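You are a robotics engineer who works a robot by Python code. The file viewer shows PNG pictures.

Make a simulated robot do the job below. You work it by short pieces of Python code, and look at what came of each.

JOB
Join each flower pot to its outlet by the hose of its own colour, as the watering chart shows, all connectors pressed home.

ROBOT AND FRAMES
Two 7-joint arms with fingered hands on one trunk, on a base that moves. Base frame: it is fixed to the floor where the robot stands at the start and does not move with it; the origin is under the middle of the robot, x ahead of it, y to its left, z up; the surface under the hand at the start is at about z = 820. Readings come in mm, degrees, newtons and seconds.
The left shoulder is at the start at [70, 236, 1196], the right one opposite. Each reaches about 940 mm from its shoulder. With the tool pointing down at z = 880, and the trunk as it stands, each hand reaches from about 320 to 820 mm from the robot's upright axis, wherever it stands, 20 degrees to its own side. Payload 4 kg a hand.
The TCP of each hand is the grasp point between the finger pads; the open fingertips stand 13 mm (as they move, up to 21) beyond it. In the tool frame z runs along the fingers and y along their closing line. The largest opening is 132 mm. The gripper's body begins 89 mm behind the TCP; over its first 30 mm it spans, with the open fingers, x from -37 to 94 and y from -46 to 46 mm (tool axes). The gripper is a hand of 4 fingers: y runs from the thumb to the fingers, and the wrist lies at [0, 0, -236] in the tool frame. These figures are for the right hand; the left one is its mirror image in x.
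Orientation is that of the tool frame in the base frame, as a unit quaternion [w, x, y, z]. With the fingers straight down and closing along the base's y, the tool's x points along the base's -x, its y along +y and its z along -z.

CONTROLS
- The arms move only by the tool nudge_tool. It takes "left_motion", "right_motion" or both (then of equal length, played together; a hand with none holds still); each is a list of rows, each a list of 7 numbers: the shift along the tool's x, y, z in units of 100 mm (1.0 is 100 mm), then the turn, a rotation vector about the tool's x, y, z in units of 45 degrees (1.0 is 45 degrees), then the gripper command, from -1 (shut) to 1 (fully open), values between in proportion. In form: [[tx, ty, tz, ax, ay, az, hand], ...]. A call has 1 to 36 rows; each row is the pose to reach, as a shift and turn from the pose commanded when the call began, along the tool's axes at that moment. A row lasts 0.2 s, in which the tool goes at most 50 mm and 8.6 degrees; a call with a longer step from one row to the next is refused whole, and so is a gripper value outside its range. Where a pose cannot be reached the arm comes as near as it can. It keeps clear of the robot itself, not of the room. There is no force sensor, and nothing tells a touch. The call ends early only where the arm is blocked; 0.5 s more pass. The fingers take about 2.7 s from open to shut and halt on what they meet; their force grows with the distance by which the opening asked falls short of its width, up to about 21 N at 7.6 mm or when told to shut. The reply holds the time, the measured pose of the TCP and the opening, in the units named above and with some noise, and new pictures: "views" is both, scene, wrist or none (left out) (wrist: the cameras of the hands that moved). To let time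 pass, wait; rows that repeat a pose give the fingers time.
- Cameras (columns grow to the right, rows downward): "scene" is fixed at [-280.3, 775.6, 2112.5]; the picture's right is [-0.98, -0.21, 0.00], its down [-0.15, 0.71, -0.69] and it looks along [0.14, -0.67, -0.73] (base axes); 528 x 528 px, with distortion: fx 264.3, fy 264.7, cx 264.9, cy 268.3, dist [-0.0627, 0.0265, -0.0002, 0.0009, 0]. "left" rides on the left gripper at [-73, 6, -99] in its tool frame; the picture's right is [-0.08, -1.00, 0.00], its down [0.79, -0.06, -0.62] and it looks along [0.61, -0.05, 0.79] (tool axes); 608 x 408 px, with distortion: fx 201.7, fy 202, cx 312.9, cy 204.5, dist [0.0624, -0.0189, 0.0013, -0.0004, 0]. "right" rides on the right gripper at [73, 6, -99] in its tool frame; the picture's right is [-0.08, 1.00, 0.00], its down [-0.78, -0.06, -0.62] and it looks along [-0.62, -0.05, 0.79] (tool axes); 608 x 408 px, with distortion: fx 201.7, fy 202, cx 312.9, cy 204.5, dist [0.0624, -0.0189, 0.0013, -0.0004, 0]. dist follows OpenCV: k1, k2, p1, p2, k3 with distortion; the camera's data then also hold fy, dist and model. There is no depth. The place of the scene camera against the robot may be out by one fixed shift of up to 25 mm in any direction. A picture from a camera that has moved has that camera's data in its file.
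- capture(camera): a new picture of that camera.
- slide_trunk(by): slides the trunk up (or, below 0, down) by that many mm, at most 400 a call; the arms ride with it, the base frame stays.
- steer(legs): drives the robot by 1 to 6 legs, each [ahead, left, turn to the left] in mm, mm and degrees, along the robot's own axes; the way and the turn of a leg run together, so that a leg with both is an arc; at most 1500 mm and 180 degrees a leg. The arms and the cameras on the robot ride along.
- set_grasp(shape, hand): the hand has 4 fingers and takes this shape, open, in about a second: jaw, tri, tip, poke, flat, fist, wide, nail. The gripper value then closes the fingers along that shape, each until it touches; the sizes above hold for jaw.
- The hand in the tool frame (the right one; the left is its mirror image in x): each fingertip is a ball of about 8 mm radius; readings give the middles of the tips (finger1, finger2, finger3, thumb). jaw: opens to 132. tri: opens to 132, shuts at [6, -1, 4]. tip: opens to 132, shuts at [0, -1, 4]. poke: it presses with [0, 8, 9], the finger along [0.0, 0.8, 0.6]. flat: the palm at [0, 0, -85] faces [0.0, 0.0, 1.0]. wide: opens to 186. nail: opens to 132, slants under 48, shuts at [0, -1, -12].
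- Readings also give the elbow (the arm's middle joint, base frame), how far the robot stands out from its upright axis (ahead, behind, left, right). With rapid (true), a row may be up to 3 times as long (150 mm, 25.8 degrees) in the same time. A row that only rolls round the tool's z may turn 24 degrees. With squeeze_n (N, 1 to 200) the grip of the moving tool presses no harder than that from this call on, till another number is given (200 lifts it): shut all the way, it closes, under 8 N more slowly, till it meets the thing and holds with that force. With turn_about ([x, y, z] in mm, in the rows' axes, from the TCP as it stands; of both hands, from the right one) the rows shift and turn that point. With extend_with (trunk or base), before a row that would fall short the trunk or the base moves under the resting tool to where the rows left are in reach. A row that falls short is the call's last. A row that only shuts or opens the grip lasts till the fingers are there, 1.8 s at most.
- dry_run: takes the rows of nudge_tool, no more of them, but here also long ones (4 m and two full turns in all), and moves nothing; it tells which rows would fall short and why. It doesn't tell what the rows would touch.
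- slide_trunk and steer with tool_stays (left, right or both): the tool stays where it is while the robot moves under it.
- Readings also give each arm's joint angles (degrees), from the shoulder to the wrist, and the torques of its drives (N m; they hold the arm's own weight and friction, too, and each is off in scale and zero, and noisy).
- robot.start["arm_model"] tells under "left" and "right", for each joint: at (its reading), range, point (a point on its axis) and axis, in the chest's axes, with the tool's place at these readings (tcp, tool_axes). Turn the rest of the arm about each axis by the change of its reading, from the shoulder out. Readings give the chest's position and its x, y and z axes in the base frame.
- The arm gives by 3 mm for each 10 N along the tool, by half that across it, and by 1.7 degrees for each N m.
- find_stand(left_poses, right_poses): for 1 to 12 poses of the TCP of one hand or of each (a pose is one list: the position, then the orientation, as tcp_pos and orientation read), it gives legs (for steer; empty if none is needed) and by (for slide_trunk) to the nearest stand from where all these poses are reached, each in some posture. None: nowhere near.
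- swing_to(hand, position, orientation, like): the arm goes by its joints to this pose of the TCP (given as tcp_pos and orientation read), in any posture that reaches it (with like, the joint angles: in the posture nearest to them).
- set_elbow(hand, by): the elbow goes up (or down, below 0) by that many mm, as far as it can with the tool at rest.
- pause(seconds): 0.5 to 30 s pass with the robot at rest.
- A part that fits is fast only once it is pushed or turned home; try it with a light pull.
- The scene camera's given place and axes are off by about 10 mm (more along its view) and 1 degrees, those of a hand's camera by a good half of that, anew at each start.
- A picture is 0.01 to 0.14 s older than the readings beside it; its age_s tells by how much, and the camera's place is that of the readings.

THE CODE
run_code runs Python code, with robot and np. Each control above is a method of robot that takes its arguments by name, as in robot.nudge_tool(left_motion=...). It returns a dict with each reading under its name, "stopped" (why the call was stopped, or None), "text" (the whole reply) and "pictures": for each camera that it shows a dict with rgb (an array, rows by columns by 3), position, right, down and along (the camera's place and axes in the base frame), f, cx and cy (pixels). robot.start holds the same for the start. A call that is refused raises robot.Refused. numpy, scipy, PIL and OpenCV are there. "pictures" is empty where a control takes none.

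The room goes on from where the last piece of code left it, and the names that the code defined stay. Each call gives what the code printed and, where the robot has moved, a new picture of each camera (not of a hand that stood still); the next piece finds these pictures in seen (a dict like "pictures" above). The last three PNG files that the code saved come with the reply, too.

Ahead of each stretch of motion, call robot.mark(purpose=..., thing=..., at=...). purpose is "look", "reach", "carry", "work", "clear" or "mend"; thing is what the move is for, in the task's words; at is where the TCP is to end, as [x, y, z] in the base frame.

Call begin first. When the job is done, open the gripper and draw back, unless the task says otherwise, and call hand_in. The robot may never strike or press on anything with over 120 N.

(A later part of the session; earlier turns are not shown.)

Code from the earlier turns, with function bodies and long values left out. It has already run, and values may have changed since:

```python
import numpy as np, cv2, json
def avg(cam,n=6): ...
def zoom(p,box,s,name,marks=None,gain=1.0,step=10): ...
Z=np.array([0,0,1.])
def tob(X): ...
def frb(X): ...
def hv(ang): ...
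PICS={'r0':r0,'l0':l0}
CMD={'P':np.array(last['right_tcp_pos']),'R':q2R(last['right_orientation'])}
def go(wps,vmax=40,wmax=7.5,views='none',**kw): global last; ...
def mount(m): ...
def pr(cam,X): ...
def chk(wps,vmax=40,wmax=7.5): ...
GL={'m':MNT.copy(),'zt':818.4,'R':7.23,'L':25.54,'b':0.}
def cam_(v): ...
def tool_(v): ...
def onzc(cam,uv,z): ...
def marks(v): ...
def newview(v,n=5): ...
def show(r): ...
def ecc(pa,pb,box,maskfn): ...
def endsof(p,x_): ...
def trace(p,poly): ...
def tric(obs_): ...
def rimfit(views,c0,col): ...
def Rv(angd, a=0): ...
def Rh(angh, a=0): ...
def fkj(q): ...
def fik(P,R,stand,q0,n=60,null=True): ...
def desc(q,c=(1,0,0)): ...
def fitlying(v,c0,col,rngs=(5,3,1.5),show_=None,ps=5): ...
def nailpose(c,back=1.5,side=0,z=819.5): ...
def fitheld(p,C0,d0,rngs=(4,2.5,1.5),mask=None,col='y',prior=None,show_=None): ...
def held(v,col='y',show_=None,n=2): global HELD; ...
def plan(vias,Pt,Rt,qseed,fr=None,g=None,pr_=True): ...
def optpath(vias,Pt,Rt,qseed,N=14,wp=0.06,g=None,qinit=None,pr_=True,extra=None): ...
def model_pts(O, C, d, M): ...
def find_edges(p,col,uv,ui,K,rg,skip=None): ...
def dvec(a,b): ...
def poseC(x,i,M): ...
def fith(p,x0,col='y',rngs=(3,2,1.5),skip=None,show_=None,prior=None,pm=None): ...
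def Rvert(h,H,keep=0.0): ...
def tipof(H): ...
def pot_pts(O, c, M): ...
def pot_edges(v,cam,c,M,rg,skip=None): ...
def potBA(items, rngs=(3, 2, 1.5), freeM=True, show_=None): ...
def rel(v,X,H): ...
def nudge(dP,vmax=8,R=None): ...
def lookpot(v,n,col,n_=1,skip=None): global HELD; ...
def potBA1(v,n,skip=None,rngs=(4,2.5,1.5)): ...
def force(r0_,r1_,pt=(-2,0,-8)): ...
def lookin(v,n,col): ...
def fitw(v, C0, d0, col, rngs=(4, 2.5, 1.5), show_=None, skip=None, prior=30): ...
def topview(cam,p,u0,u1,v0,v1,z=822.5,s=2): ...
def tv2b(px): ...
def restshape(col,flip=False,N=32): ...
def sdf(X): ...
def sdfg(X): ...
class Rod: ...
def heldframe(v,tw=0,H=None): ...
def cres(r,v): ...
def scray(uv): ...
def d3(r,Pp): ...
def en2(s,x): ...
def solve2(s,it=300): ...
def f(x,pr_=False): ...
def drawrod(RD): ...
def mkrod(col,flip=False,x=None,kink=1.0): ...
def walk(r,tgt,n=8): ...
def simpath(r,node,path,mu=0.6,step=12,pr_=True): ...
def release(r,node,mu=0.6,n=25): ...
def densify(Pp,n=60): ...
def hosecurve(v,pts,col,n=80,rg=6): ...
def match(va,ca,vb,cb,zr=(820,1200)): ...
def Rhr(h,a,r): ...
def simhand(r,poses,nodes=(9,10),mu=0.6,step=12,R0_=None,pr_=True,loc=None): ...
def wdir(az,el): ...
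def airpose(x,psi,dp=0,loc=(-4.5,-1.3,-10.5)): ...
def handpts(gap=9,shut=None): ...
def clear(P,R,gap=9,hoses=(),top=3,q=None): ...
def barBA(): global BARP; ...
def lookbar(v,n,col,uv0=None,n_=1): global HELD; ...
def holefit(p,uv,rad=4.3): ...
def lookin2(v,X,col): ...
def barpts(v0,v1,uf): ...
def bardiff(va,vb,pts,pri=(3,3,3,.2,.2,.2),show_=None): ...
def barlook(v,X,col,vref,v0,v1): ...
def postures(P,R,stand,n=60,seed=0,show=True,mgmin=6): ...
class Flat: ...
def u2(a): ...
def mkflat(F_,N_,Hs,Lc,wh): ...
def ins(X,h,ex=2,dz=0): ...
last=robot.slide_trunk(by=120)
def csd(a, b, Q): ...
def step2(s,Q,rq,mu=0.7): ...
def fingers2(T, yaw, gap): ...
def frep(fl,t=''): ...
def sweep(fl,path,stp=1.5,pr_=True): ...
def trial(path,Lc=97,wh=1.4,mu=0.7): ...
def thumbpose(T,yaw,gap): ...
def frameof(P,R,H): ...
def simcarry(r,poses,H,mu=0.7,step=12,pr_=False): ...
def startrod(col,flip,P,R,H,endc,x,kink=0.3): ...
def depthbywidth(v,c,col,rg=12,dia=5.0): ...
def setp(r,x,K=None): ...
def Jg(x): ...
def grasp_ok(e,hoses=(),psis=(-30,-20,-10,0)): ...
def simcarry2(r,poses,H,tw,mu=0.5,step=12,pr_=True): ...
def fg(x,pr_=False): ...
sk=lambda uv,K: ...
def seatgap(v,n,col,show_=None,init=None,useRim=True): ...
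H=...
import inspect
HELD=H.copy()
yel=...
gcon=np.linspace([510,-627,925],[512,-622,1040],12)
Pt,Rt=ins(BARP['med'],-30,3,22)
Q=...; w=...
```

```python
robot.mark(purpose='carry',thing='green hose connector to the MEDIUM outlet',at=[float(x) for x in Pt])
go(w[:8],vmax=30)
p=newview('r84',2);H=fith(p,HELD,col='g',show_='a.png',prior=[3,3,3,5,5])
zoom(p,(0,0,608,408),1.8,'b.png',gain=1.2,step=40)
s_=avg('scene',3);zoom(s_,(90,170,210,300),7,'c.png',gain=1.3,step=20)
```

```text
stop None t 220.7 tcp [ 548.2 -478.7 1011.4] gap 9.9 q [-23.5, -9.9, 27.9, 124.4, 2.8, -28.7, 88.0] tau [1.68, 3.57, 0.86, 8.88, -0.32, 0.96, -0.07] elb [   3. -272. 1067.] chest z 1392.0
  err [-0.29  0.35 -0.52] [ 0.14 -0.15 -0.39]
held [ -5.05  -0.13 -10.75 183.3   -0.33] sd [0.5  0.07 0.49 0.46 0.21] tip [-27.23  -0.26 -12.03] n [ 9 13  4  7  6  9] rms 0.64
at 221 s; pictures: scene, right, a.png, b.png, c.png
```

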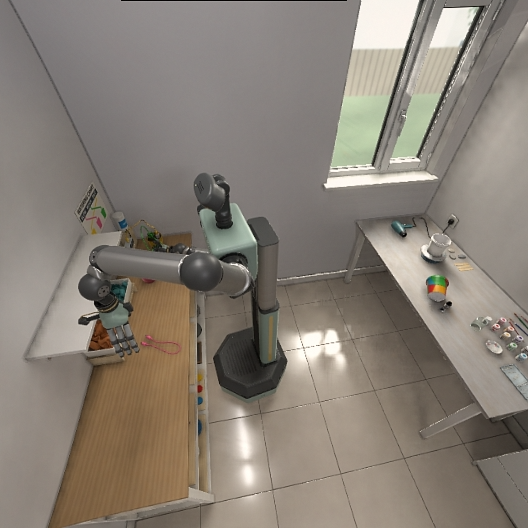

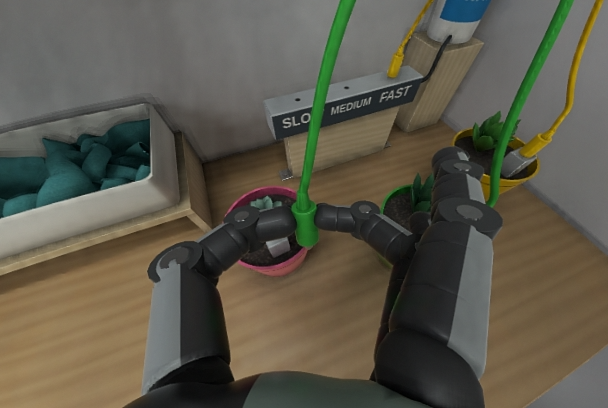

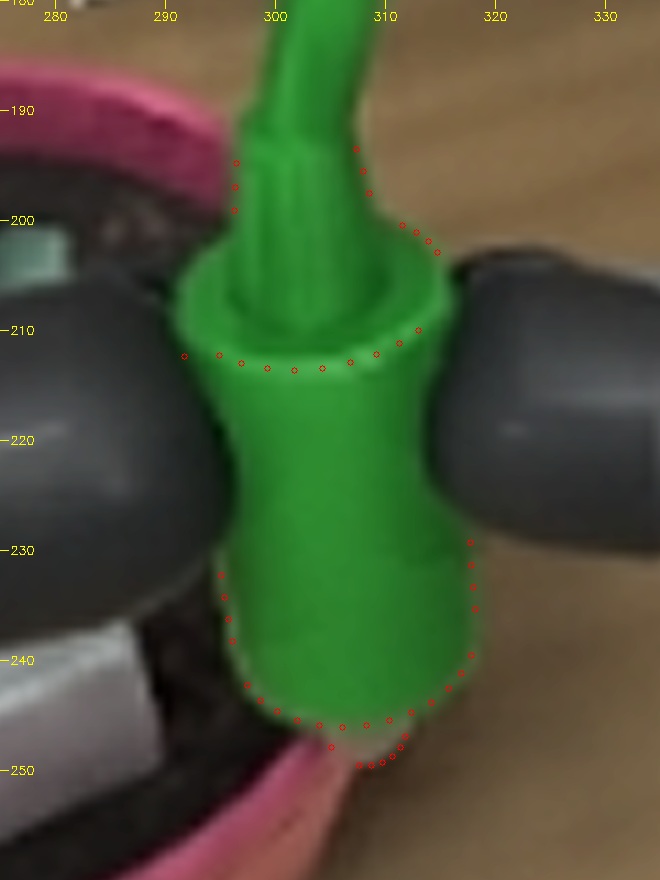

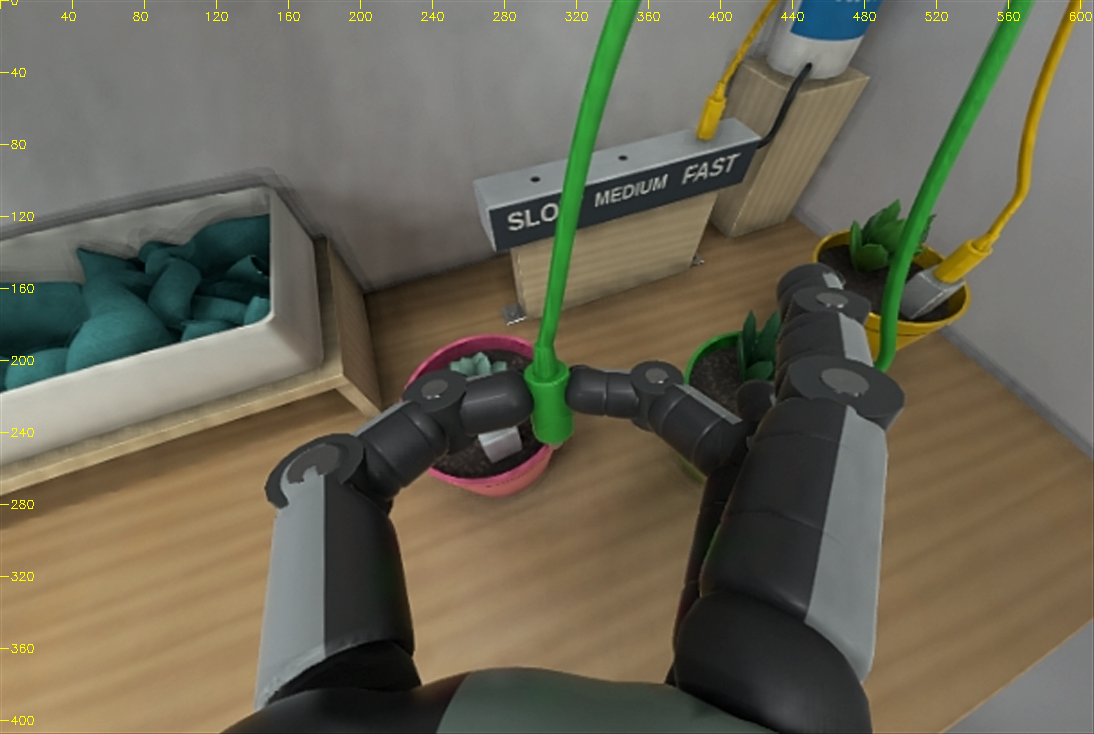

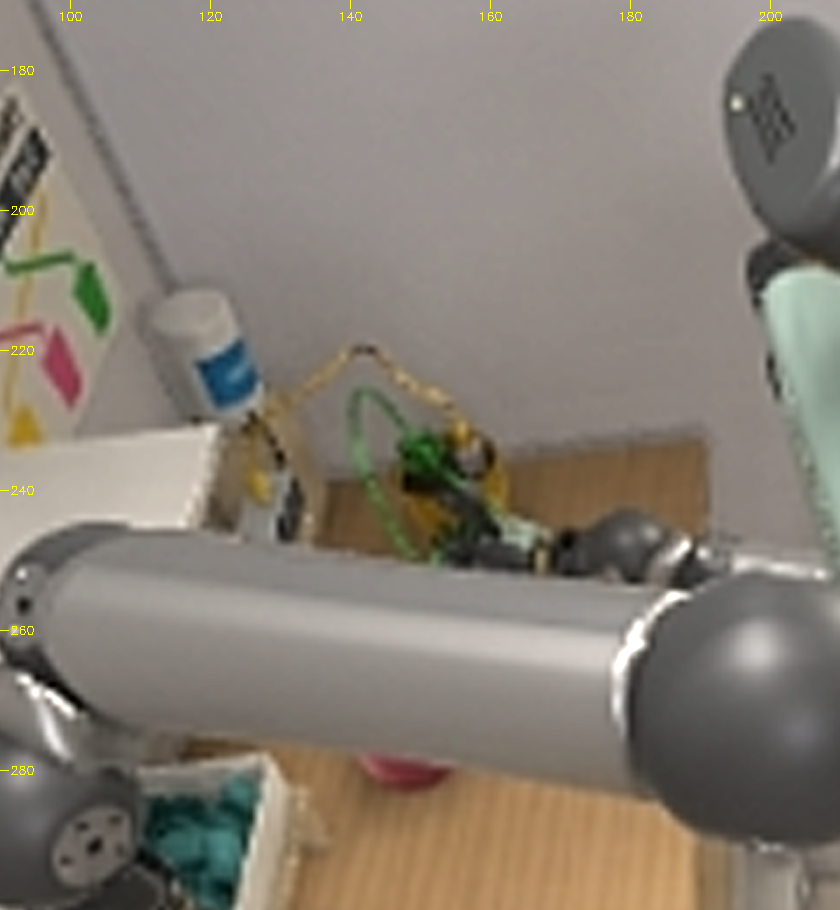

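```python
HELD=H.copy()
w,Q=optpath([(620,-478,1018),(685,-510,1022),(725,-570,1020)],Pt,Rt,np.array([13,-1,40,70,-2,6,88]),N=10,wp=0.15,pr_=False)
ok_=True
for (P,R,g),q in zip(w,Q):
    c_=clear(P,R,9,[yel,gcon],3,q);print(tob(P).round(),q.round(),c_);ok_&=c_[0][1]>20
if ok_:
    go(w,vmax=30)
    d,H=lookbar('r85','med','g',n_=3)
    zoom(PICS['r85'],(0,0,608,408),1.8,'c.png',gain=1.2,step=40)
```

```text
[ 580. -480. 1013.] [-23.  -1.  24. 120.   5. -27.  93.] [('hose1', 43, [-23, 103, -12]), ('gplant', 56, [-23, 103, -12]), ('pplant', 70, [0, -36, -20])]
[ 609. -479. 1015.] [-21.   5.  21. 116.   7. -25.  96.] [('gplant', 52, [-23, 103, -12]), ('hose1', 60, [-23, 103, -12]), ('pplant', 62, [0, -36, -20])]
[ 635. -485. 1017.] [-17.   8.  19. 111.   8. -22.  97.] [('gplant', 58, [-23, 103, -12]), ('pplant', 61, [0, -36, -20]), ('hose1', 78, [-23, 95, -22])]
[ 661. -497. 1019.] [-13.  10.  19. 106.   9. -19.  98.] [('gplant', 63, [-23, 103, -12]), ('pplant', 64, [0, -47, -37]), ('psock', 73, [-20, -24, -105])]
[ 686. -511. 1021.] [ -9.  10.  20. 100.   9. -16.  98.] [('pplant', 52, [-20, -24, -105]), ('psock', 61, [-42, 0, -140]), ('bar', 68, [-23, 78, 4])]
[ 702. -534. 1020.] [ -5.  11.  21.  95.   9. -13.  98.] [('pplant', 47, [-20, -24, -105]), ('bar', 55, [-23, 78, 4]), ('psock', 56, [-42, 0, -140])]
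[ 718. -558. 1019.] [-1. 10. 24. 89.  8. -9. 97.] [('bar', 45, [-23, 78, 4]), ('pplant', 49, [-20, -24, -125]), ('hose0', 53, [23, 103, -12])]
[ 730. -581. 1017.] [ 3. 10. 26. 83.  8. -5. 96.] [('hose0', 34, [23, 78, 4]), ('bar', 36, [-23, 78, 4]), ('pplant', 49, [-20, -24, -145])]
[ 739. -602. 1012.] [ 7.  9. 29. 78.  7. -0. 94.] [('hose0', 20, [23, 78, 4]), ('bar', 27, [-23, 78, 4]), ('pplant', 50, [-20, -24, -145])]
at 221 s; pictures: none, as the robot has not moved
```

```python
go(w,vmax=30)
d,H=lookbar('r85','med','g',n_=3)
zoom(PICS['r85'],(0,0,608,408),1.8,'c.png',gain=1.2,step=40)
```

```text
stop None t 224.2 tcp [ 751.1 -623.1 1009.1] gap 9.9 q [11.4, 8.7, 33.8, 72.3, 5.3, 3.3, 91.7] tau [12.57, 10.05, -0.13, 8.78, -0.21, 0.85, -0.14] elb [ 223. -351. 1064.] chest z 1392.3
  err [ 2.84 -1.55  1.03] [-0.03  0.14 -0.13]
held [ -5.66  -0.22  -9.75 181.33  -0.18] sd [0.39 0.07 0.39 0.5  0.23] tip [-27.86  -0.29 -10.26] n [10 13  8  0  6  9] rms 0.65
hole seen [ 742.76 -616.03  959.4 ] px [308.86 267.16] pred [310.14 268.78]
hole - tip [  0.61   2.04 -22.24]
at 225 s; pictures: scene, right, a.png, b.png, c.png
```

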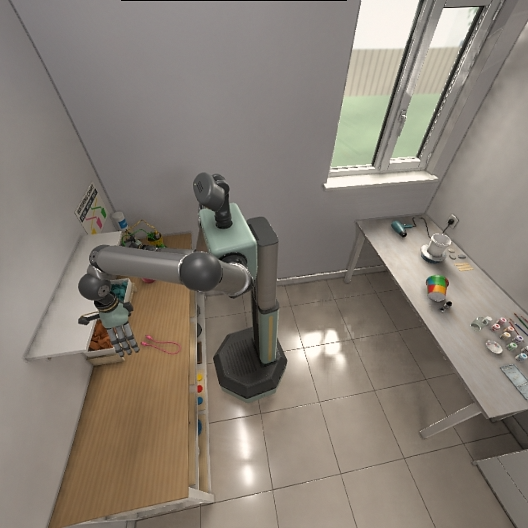

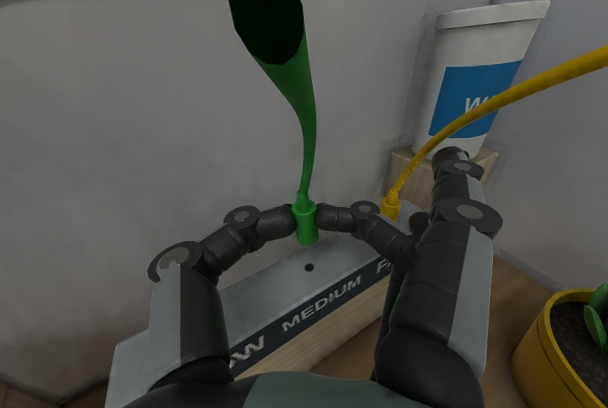

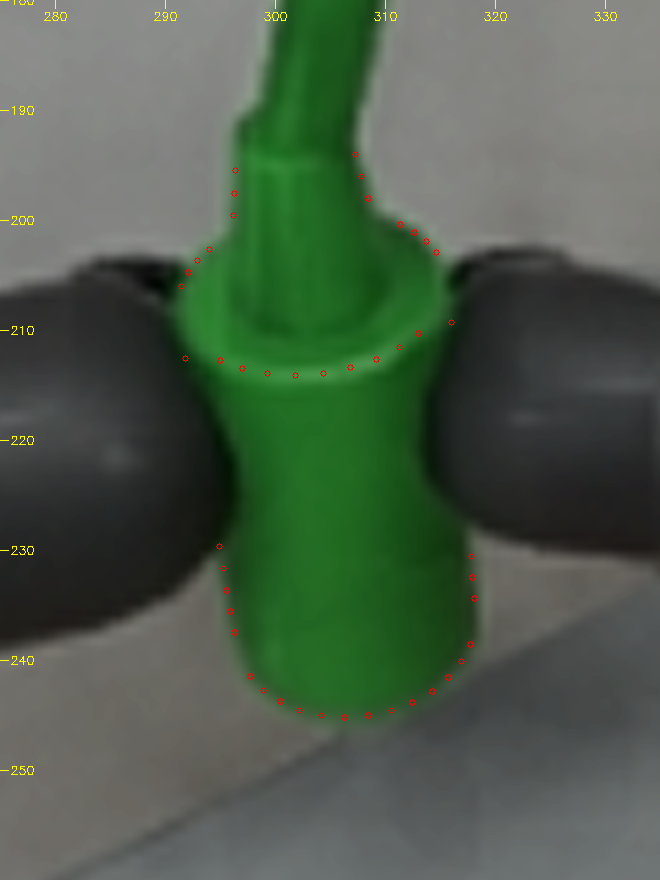

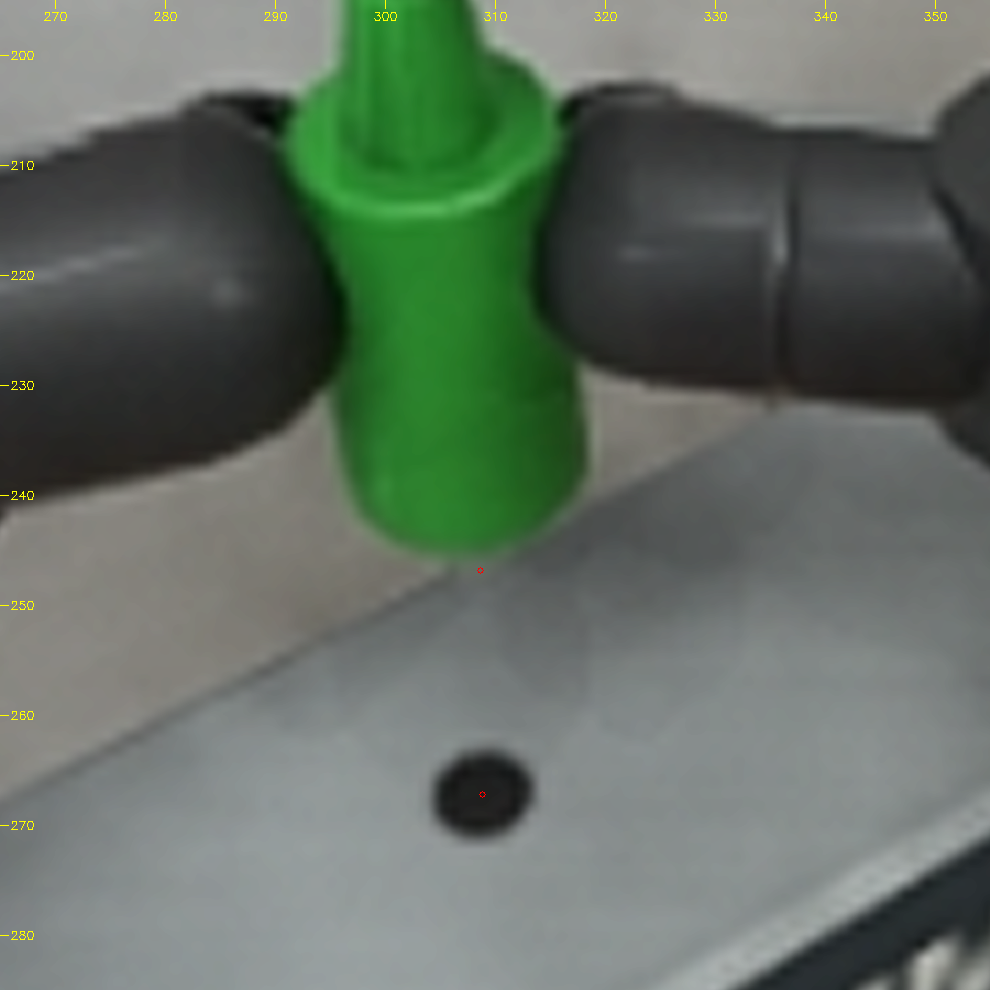

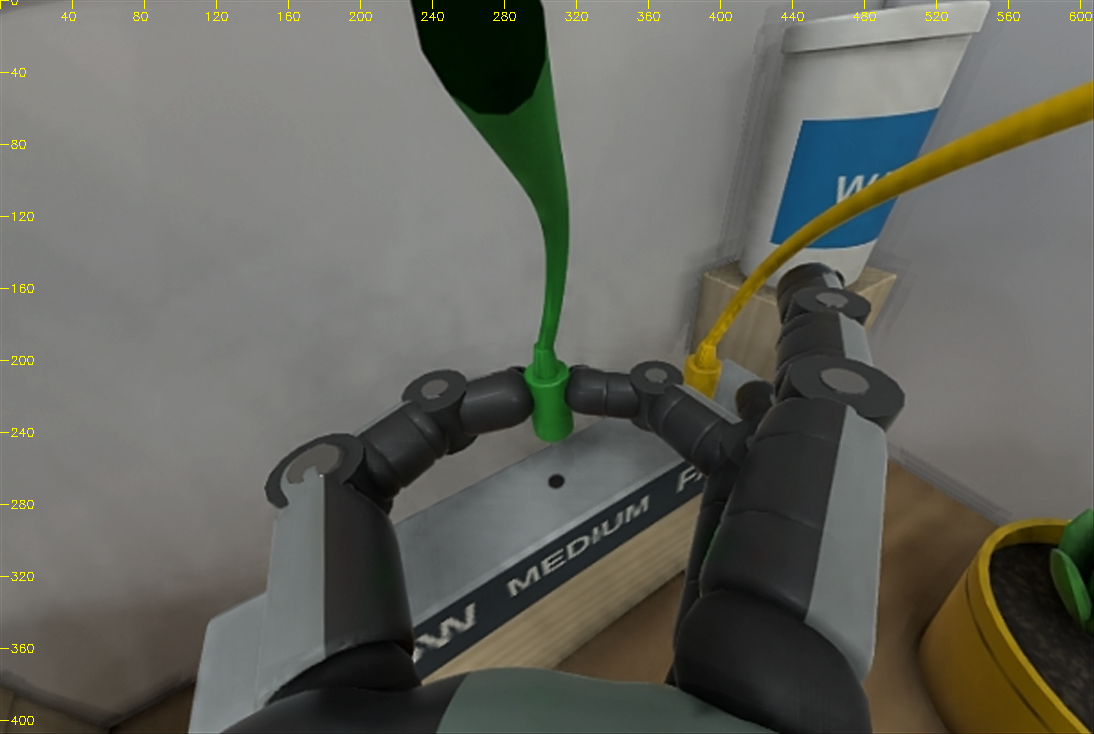

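```python
HELD=H.copy()
P_,R_=tool_('r85');print('pose-cmd',tob(P_-CMD['P']))
uv,ax_=holefit(PICS['r85'],(308.86,267.16));XH=onzc(cam_('r85'),uv,959.4);print(uv,ax_,tob(XH))
d=rel('r85',XH,H);print(d)
tgt=P_+frb([d[0],d[1],d[2]+5.5])
print('move cmd',tob(tgt-CMD['P']))
robot.mark(purpose='work',thing='press green connector into the MEDIUM outlet',at=[float(x) for x in tgt-Z*15])
# half of the standing error is taken to stay
e_=P_-CMD['P'];go([(tgt-0.3*e_,CMD['R'],-1)],vmax=9);r_free=last
p=newview('r86',4);H=fith(p,HELD,col='g',rngs=(2,1.5),prior=[0.7,1,0.7,2,2],show_='a.png',skip=lambda uv,K:K==3)
u0=pr(cam_('r86'),XH)[0];uv,ax_=holefit(p,u0);X2=onzc(cam_('r86'),uv,959.4);print(u0,uv,ax_,tob(X2),'hole-tip',rel('r86',X2,H))
zoom(p,(285,225,335,275),18,'b.png',gain=1.6,marks=np.vstack([uv,pr(mount(GL['m']),tipof(H))]))
print('pose-cmd',tob(tool_('r86')[0]-CMD['P']))
```

```text
pose-cmd [ 2.51 -2.12  1.42]
[308.82 267.23] [7.73 9.21] [ 742.72 -615.98  959.4 ]
[  0.56   2.09 -22.24]
move cmd [  3.08  -0.03 -15.32]
stop None t 225.8 tcp [ 751.3 -622.9  992.7] gap 9.8 q [12.0, 8.8, 33.8, 68.8, 5.3, 6.4, 91.7] tau [13.09, 10.26, 0.08, 8.7, -0.27, 0.99, -0.13] elb [ 226. -349. 1064.] chest z 1392.3
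  err [ 0.73 -1.93  0.38] [ 0.11  0.07 -0.13]
held [ -5.8   -0.23  -9.34 180.5    0.  ] sd [0.41 0.15 0.62 1.   0.45] tip [-28.01  -0.23  -9.53] n [7 0 7 0 6 9] rms 0.76
[308.5  251.86] [308.67 251.71] [7.71 9.72] [ 742.76 -616.13  959.4 ] hole-tip [-0.61  0.96 -4.64]
pose-cmd [ 0.85 -1.33 -0.31]
at 226 s; pictures: scene, right, a.png, b.png
```

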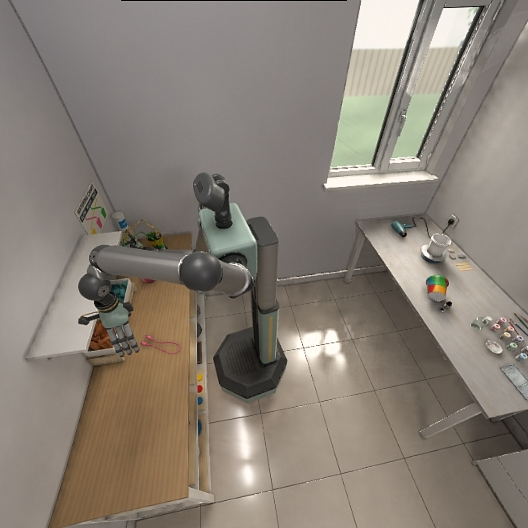

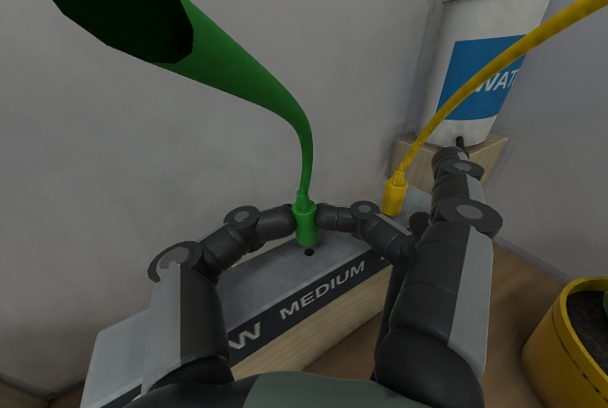

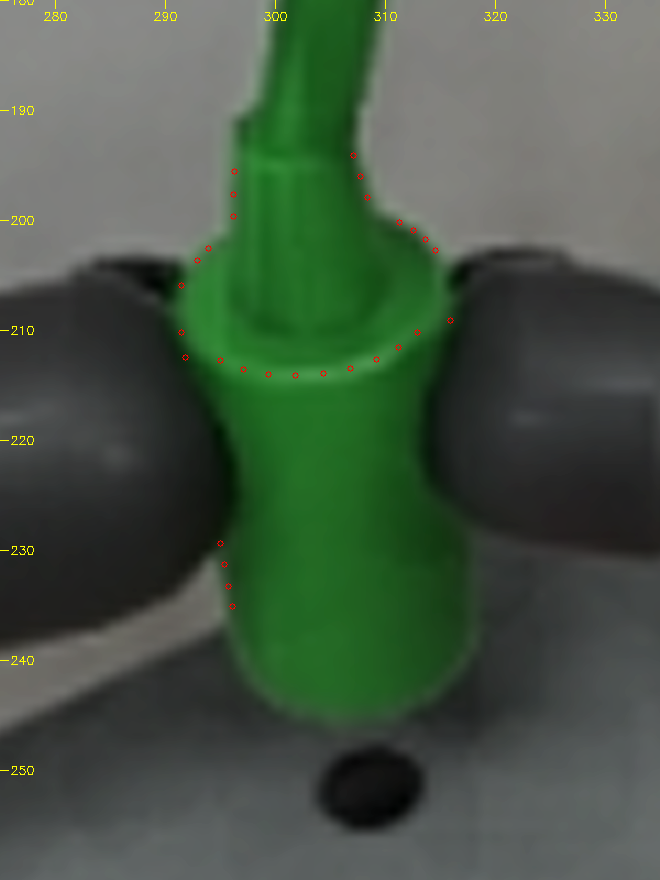

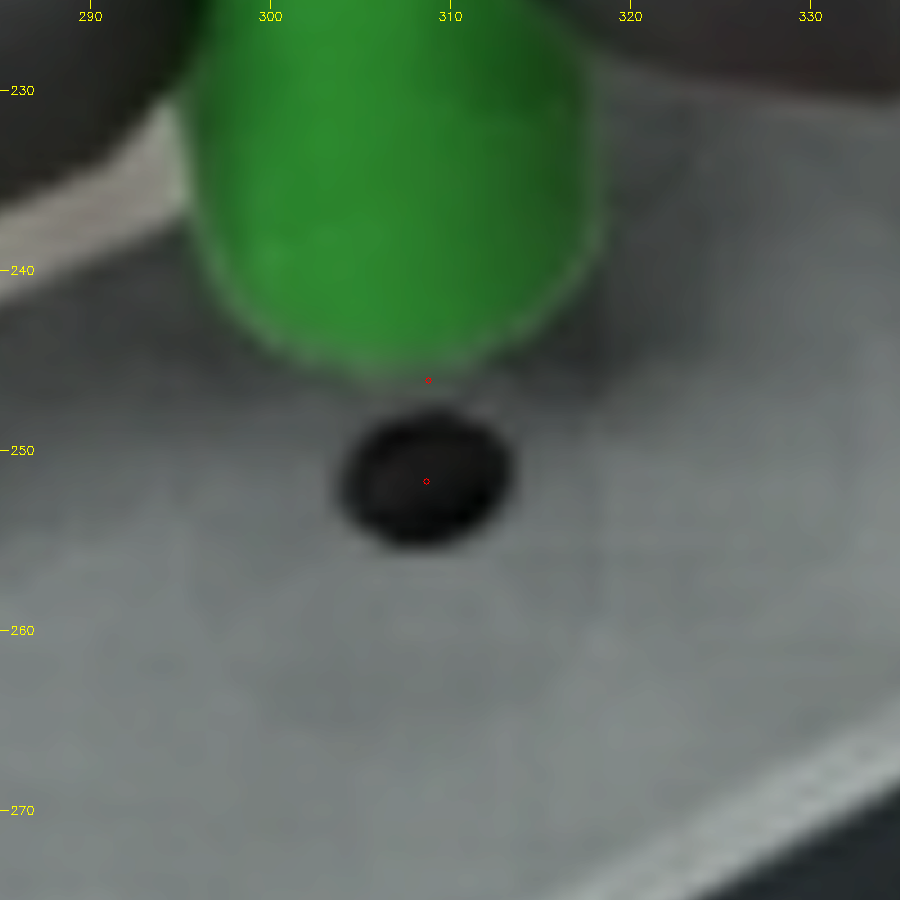

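```python
XM=X2.copy()
nudge(hv(-30)*-1.1+hv(60)*0.5-Z*9.5,vmax=5);force(r_free,last)
d,H=lookin2('r87',XM,'g')
```

```text
stop None t 230.7 tcp [ 749.4 -621.5  983.9] gap 9.3 q [12.1, 8.7, 33.9, 67.4, 5.4, 7.9, 91.6] tau [11.31, 8.98, -0.42, 6.66, -0.45, 0.17, -0.1] elb [ 225. -347. 1067.] chest z 1392.2
  err [-0.48 -1.54  1.08] [-0.03 -0.04 -0.21]
force on hand [-0.9 -0.1  3.6]
held [ -5.24   0.28  -9.66 180.55   0.59] sd [0.35 0.14 0.39 0.59 0.44] tip [-27.45   0.5   -9.88] n [2 2 8 0 6 9] rms 0.51
hole - tip [ 1.36 -1.02  2.61]
at 231 s; pictures: scene, right, b.png
```

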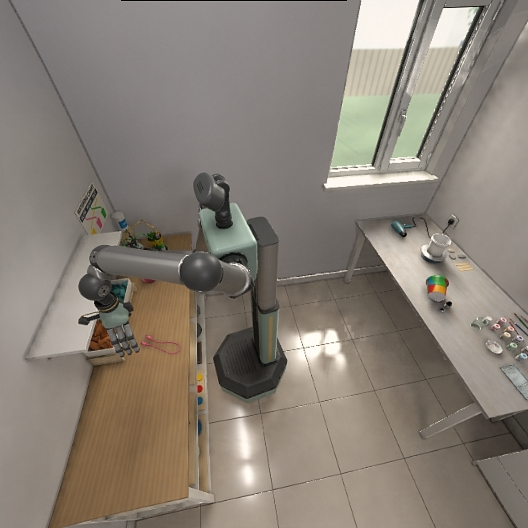

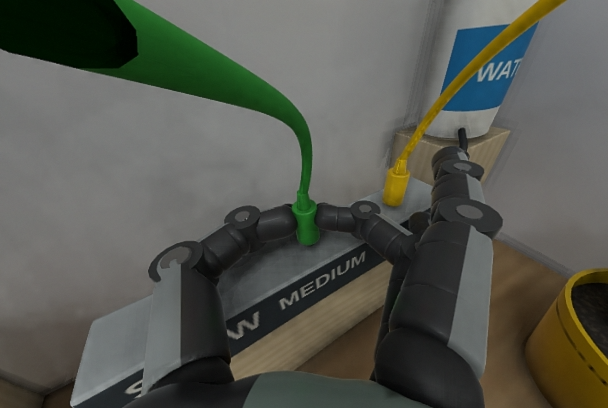

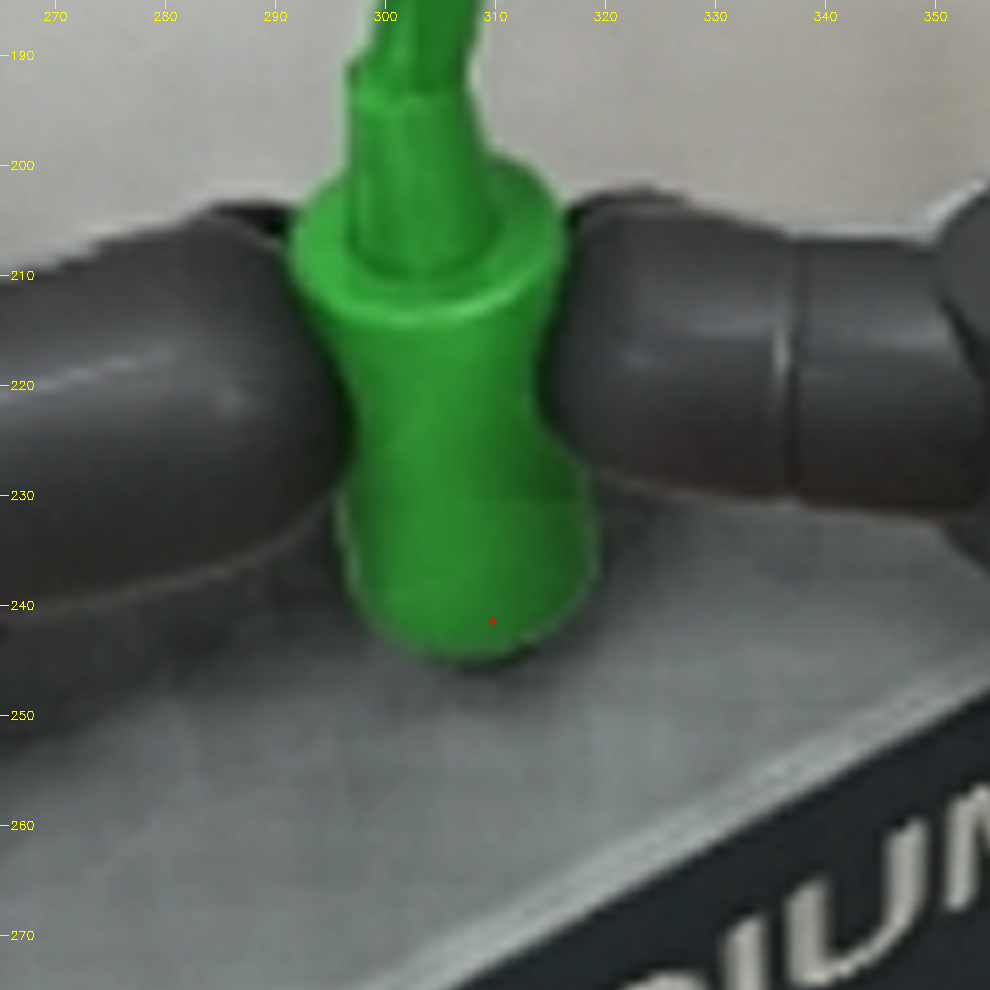

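```python
d,H=barlook('r87',XM,'g','r86',-652,-585)
```

```text
held [ -5.36   0.09  -9.47 180.37   0.14] sd [0.35 0.19 0.42 0.64 0.64] tip [-27.57   0.15  -9.61] n [2 2 8 0 6 9] rms 0.64
view err [-0.24 -0.72  0.71] rms 0.031 hole - tip [ 1.17 -0.49  2.14]
at 231 s; pictures: b.png
```

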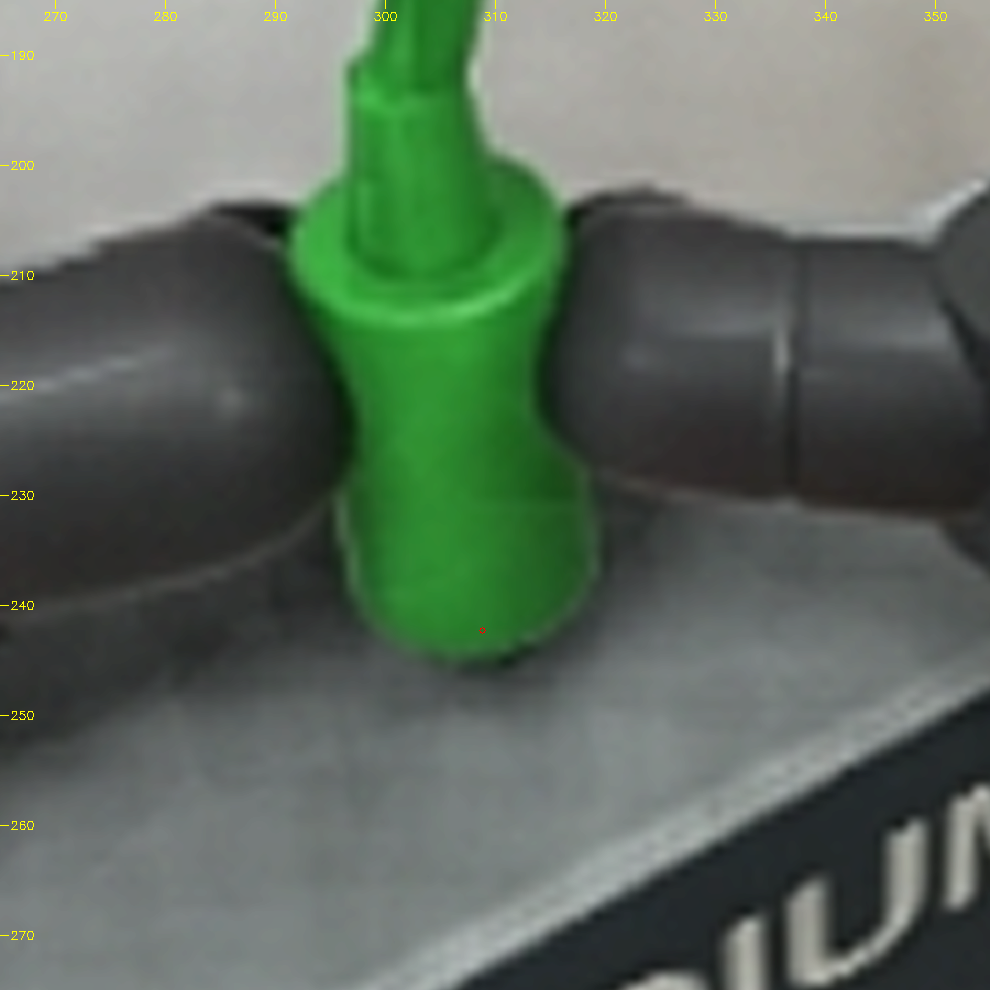

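```python
nudge(hv(-30)*0.3-Z*18,vmax=5);force(r_free,last)
d,H=barlook('r88',XM,'g','r86',-652,-585)
```

```text
stop None t 232.2 tcp [ 750.4 -621.4  977.4] gap 9.2 q [13.2, 9.2, 33.9, 63.8, 5.3, 10.7, 91.6] tau [4.17, 3.05, -0.81, -1.22, -0.68, -3.16, -0.13] elb [ 235. -347. 1067.] chest z 1392.8
  err [ 0.2  -1.24 12.58] [-0.36 -0.51 -0.29]
t: 232.2
left_tcp_pos: [267.6, 446.2, 1360.9]
left_orientation: [0.0, -0.287, 0.958, 0.0]
left_finger_gap: 131.8
left_shape: jaw
left_fingertips: [[-23.4, 73.8, 5.3], [0.1, 73.6, 4.9], [22.9, 73.5, 4.8], [0.0, -76.7, 4.1]]
left_joint angles: [-18.7, 146.0, 35.0, 104.2, -76.1, 50.5, -131.9]
left_joint torques: [11.57, 7.02, 5.48, -4.1, 0.21, 0.2, -0.07]
left_elbow: [-29.4, 385.0, 1666.7]
right_tcp_pos: [935.4, -272.3, 977.4]
right_orientation: [0.04, 0.702, -0.045, 0.71]
right_finger_gap: 9.2
right_shape: nail
right_fingertips: [[22.3, 79.4, 3.0], [0.4, 12.1, -12.2], [-22.8, 78.0, 2.1], [-0.3, 
force on hand [-3.2  0.5 18. ]
held [ -4.43   0.31  -9.61 181.59   0.93] sd [0.36 0.11 0.36 0.48 0.36] tip [-26.63   0.67 -10.23] n [ 1 11  8  0  6  9] rms 0.53
view err [-0.76 -0.74  0.14] rms 0.046 hole - tip [ 1.15 -0.14  8.42]
at 232 s; pictures: scene, right, b.png
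```

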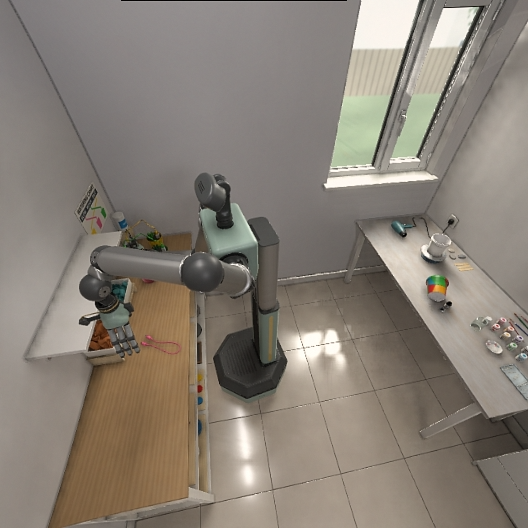

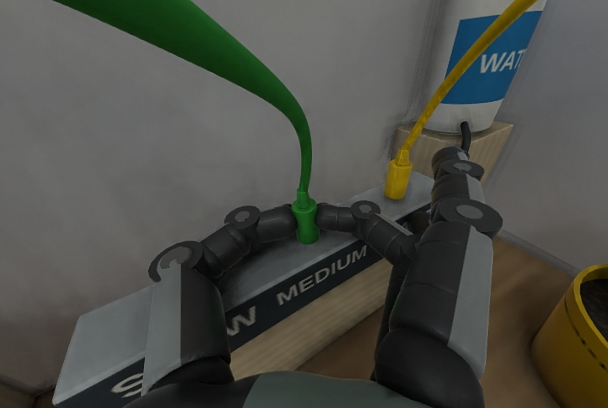

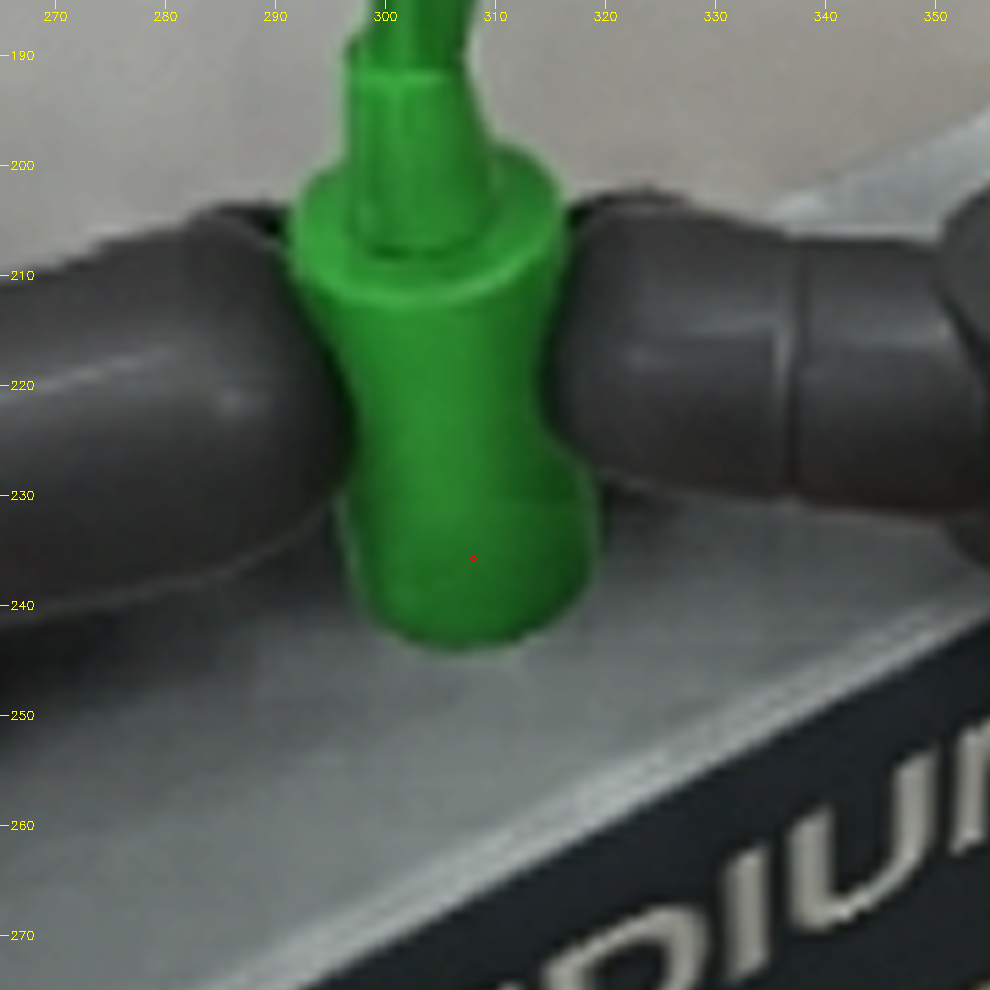

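```python
nudge(Z*17,vmax=6);force(r_free,last)
HELD=H.copy();d,H=barlook('r89',XM,'g','r86',-652,-585)
```

```text
stop None t 233.1 tcp [ 750.7 -621.9  978.2] gap 9.3 q [11.8, 9.2, 32.8, 67.0, 6.3, 7.8, 92.6] tau [14.41, 11.73, 0.51, 11.08, -0.34, 1.97, -0.07] elb [ 225. -351. 1065.] chest z 1392.2
  err [ 0.5  -1.81 -3.62] [ 0.18  0.39 -0.05]
force on hand [ 1.7 -1.1 -4.3]
held [ -5.57   0.1   -9.64 180.55   0.23] sd [0.36 0.1  0.36 0.46 0.35] tip [-27.78   0.19  -9.85] n [ 1 11  8  0  6  9] rms 0.44
view err [ 0.33  0.45 -0.38] rms 0.037 hole - tip [ 1.36 -0.57  8.12]
at 233 s; pictures: scene, right, left, b.png
```

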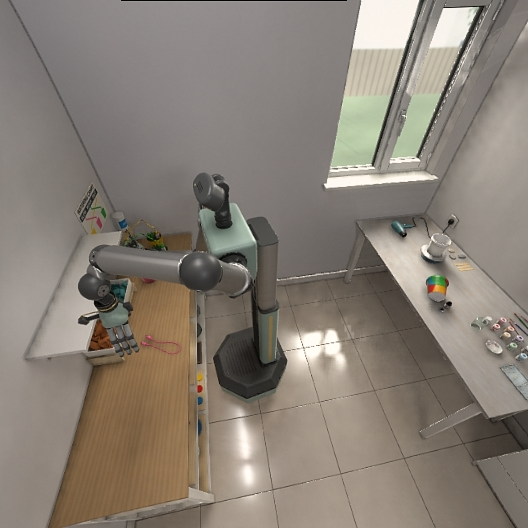

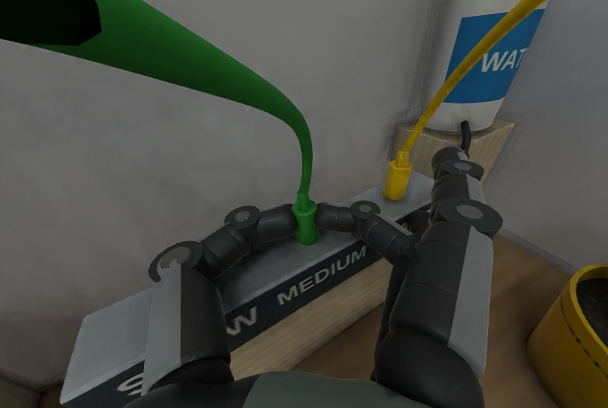

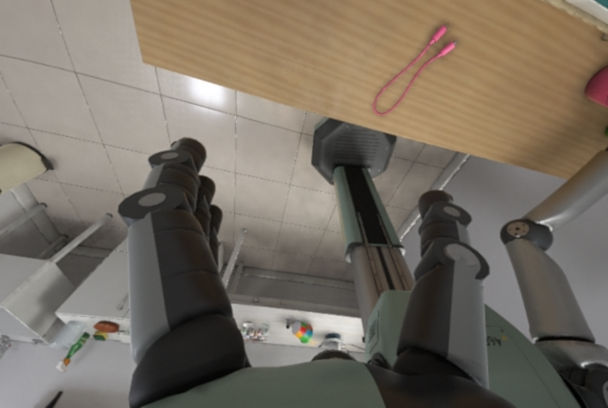

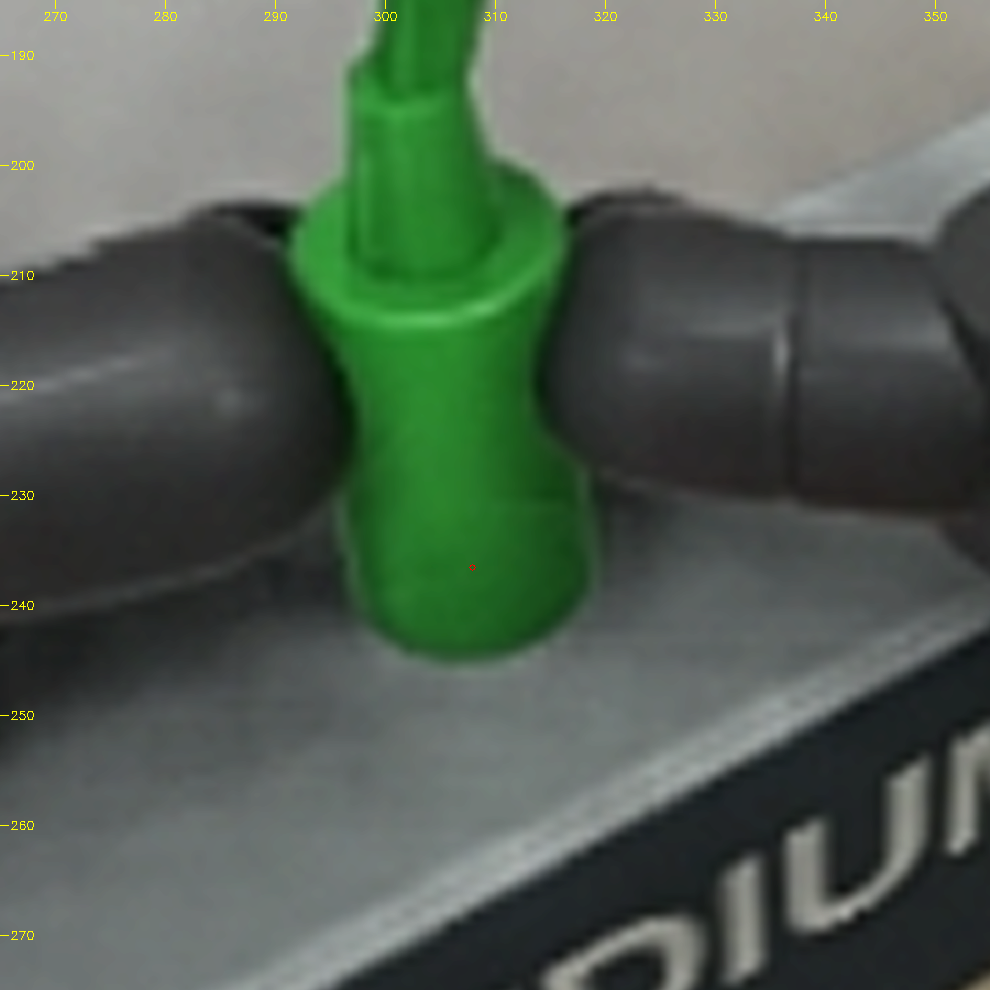

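```python
s_=avg('scene',5);zoom(s_,(110,200,200,290),10,'a.png',gain=1.4,step=10)
l_=avg('left',4);zoom(l_,(488,40,608,260),4.5,'b.png',gain=1.4,step=20)
p=newview('r89',3);zoom(p,(0,0,400,260),2.6,'c.png',gain=1.8,step=40)
print(tob(cam_('r89')[0]))
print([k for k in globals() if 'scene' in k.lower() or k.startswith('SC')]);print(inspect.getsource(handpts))
```

```text
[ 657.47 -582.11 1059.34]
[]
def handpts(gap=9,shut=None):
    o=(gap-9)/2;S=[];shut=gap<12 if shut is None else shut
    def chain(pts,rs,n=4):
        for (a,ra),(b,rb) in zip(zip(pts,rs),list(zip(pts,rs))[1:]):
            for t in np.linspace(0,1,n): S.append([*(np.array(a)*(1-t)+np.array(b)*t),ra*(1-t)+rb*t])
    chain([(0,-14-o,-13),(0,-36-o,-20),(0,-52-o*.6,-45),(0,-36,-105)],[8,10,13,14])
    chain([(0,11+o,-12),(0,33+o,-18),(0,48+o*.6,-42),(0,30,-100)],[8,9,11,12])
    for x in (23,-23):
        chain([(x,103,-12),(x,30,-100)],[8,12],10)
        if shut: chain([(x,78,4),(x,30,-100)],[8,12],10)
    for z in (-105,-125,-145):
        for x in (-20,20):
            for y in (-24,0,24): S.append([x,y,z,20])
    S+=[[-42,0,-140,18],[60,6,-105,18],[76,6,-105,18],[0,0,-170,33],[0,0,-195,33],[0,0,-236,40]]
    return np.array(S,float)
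at 233 s; pictures: a.png, b.png, c.png
```

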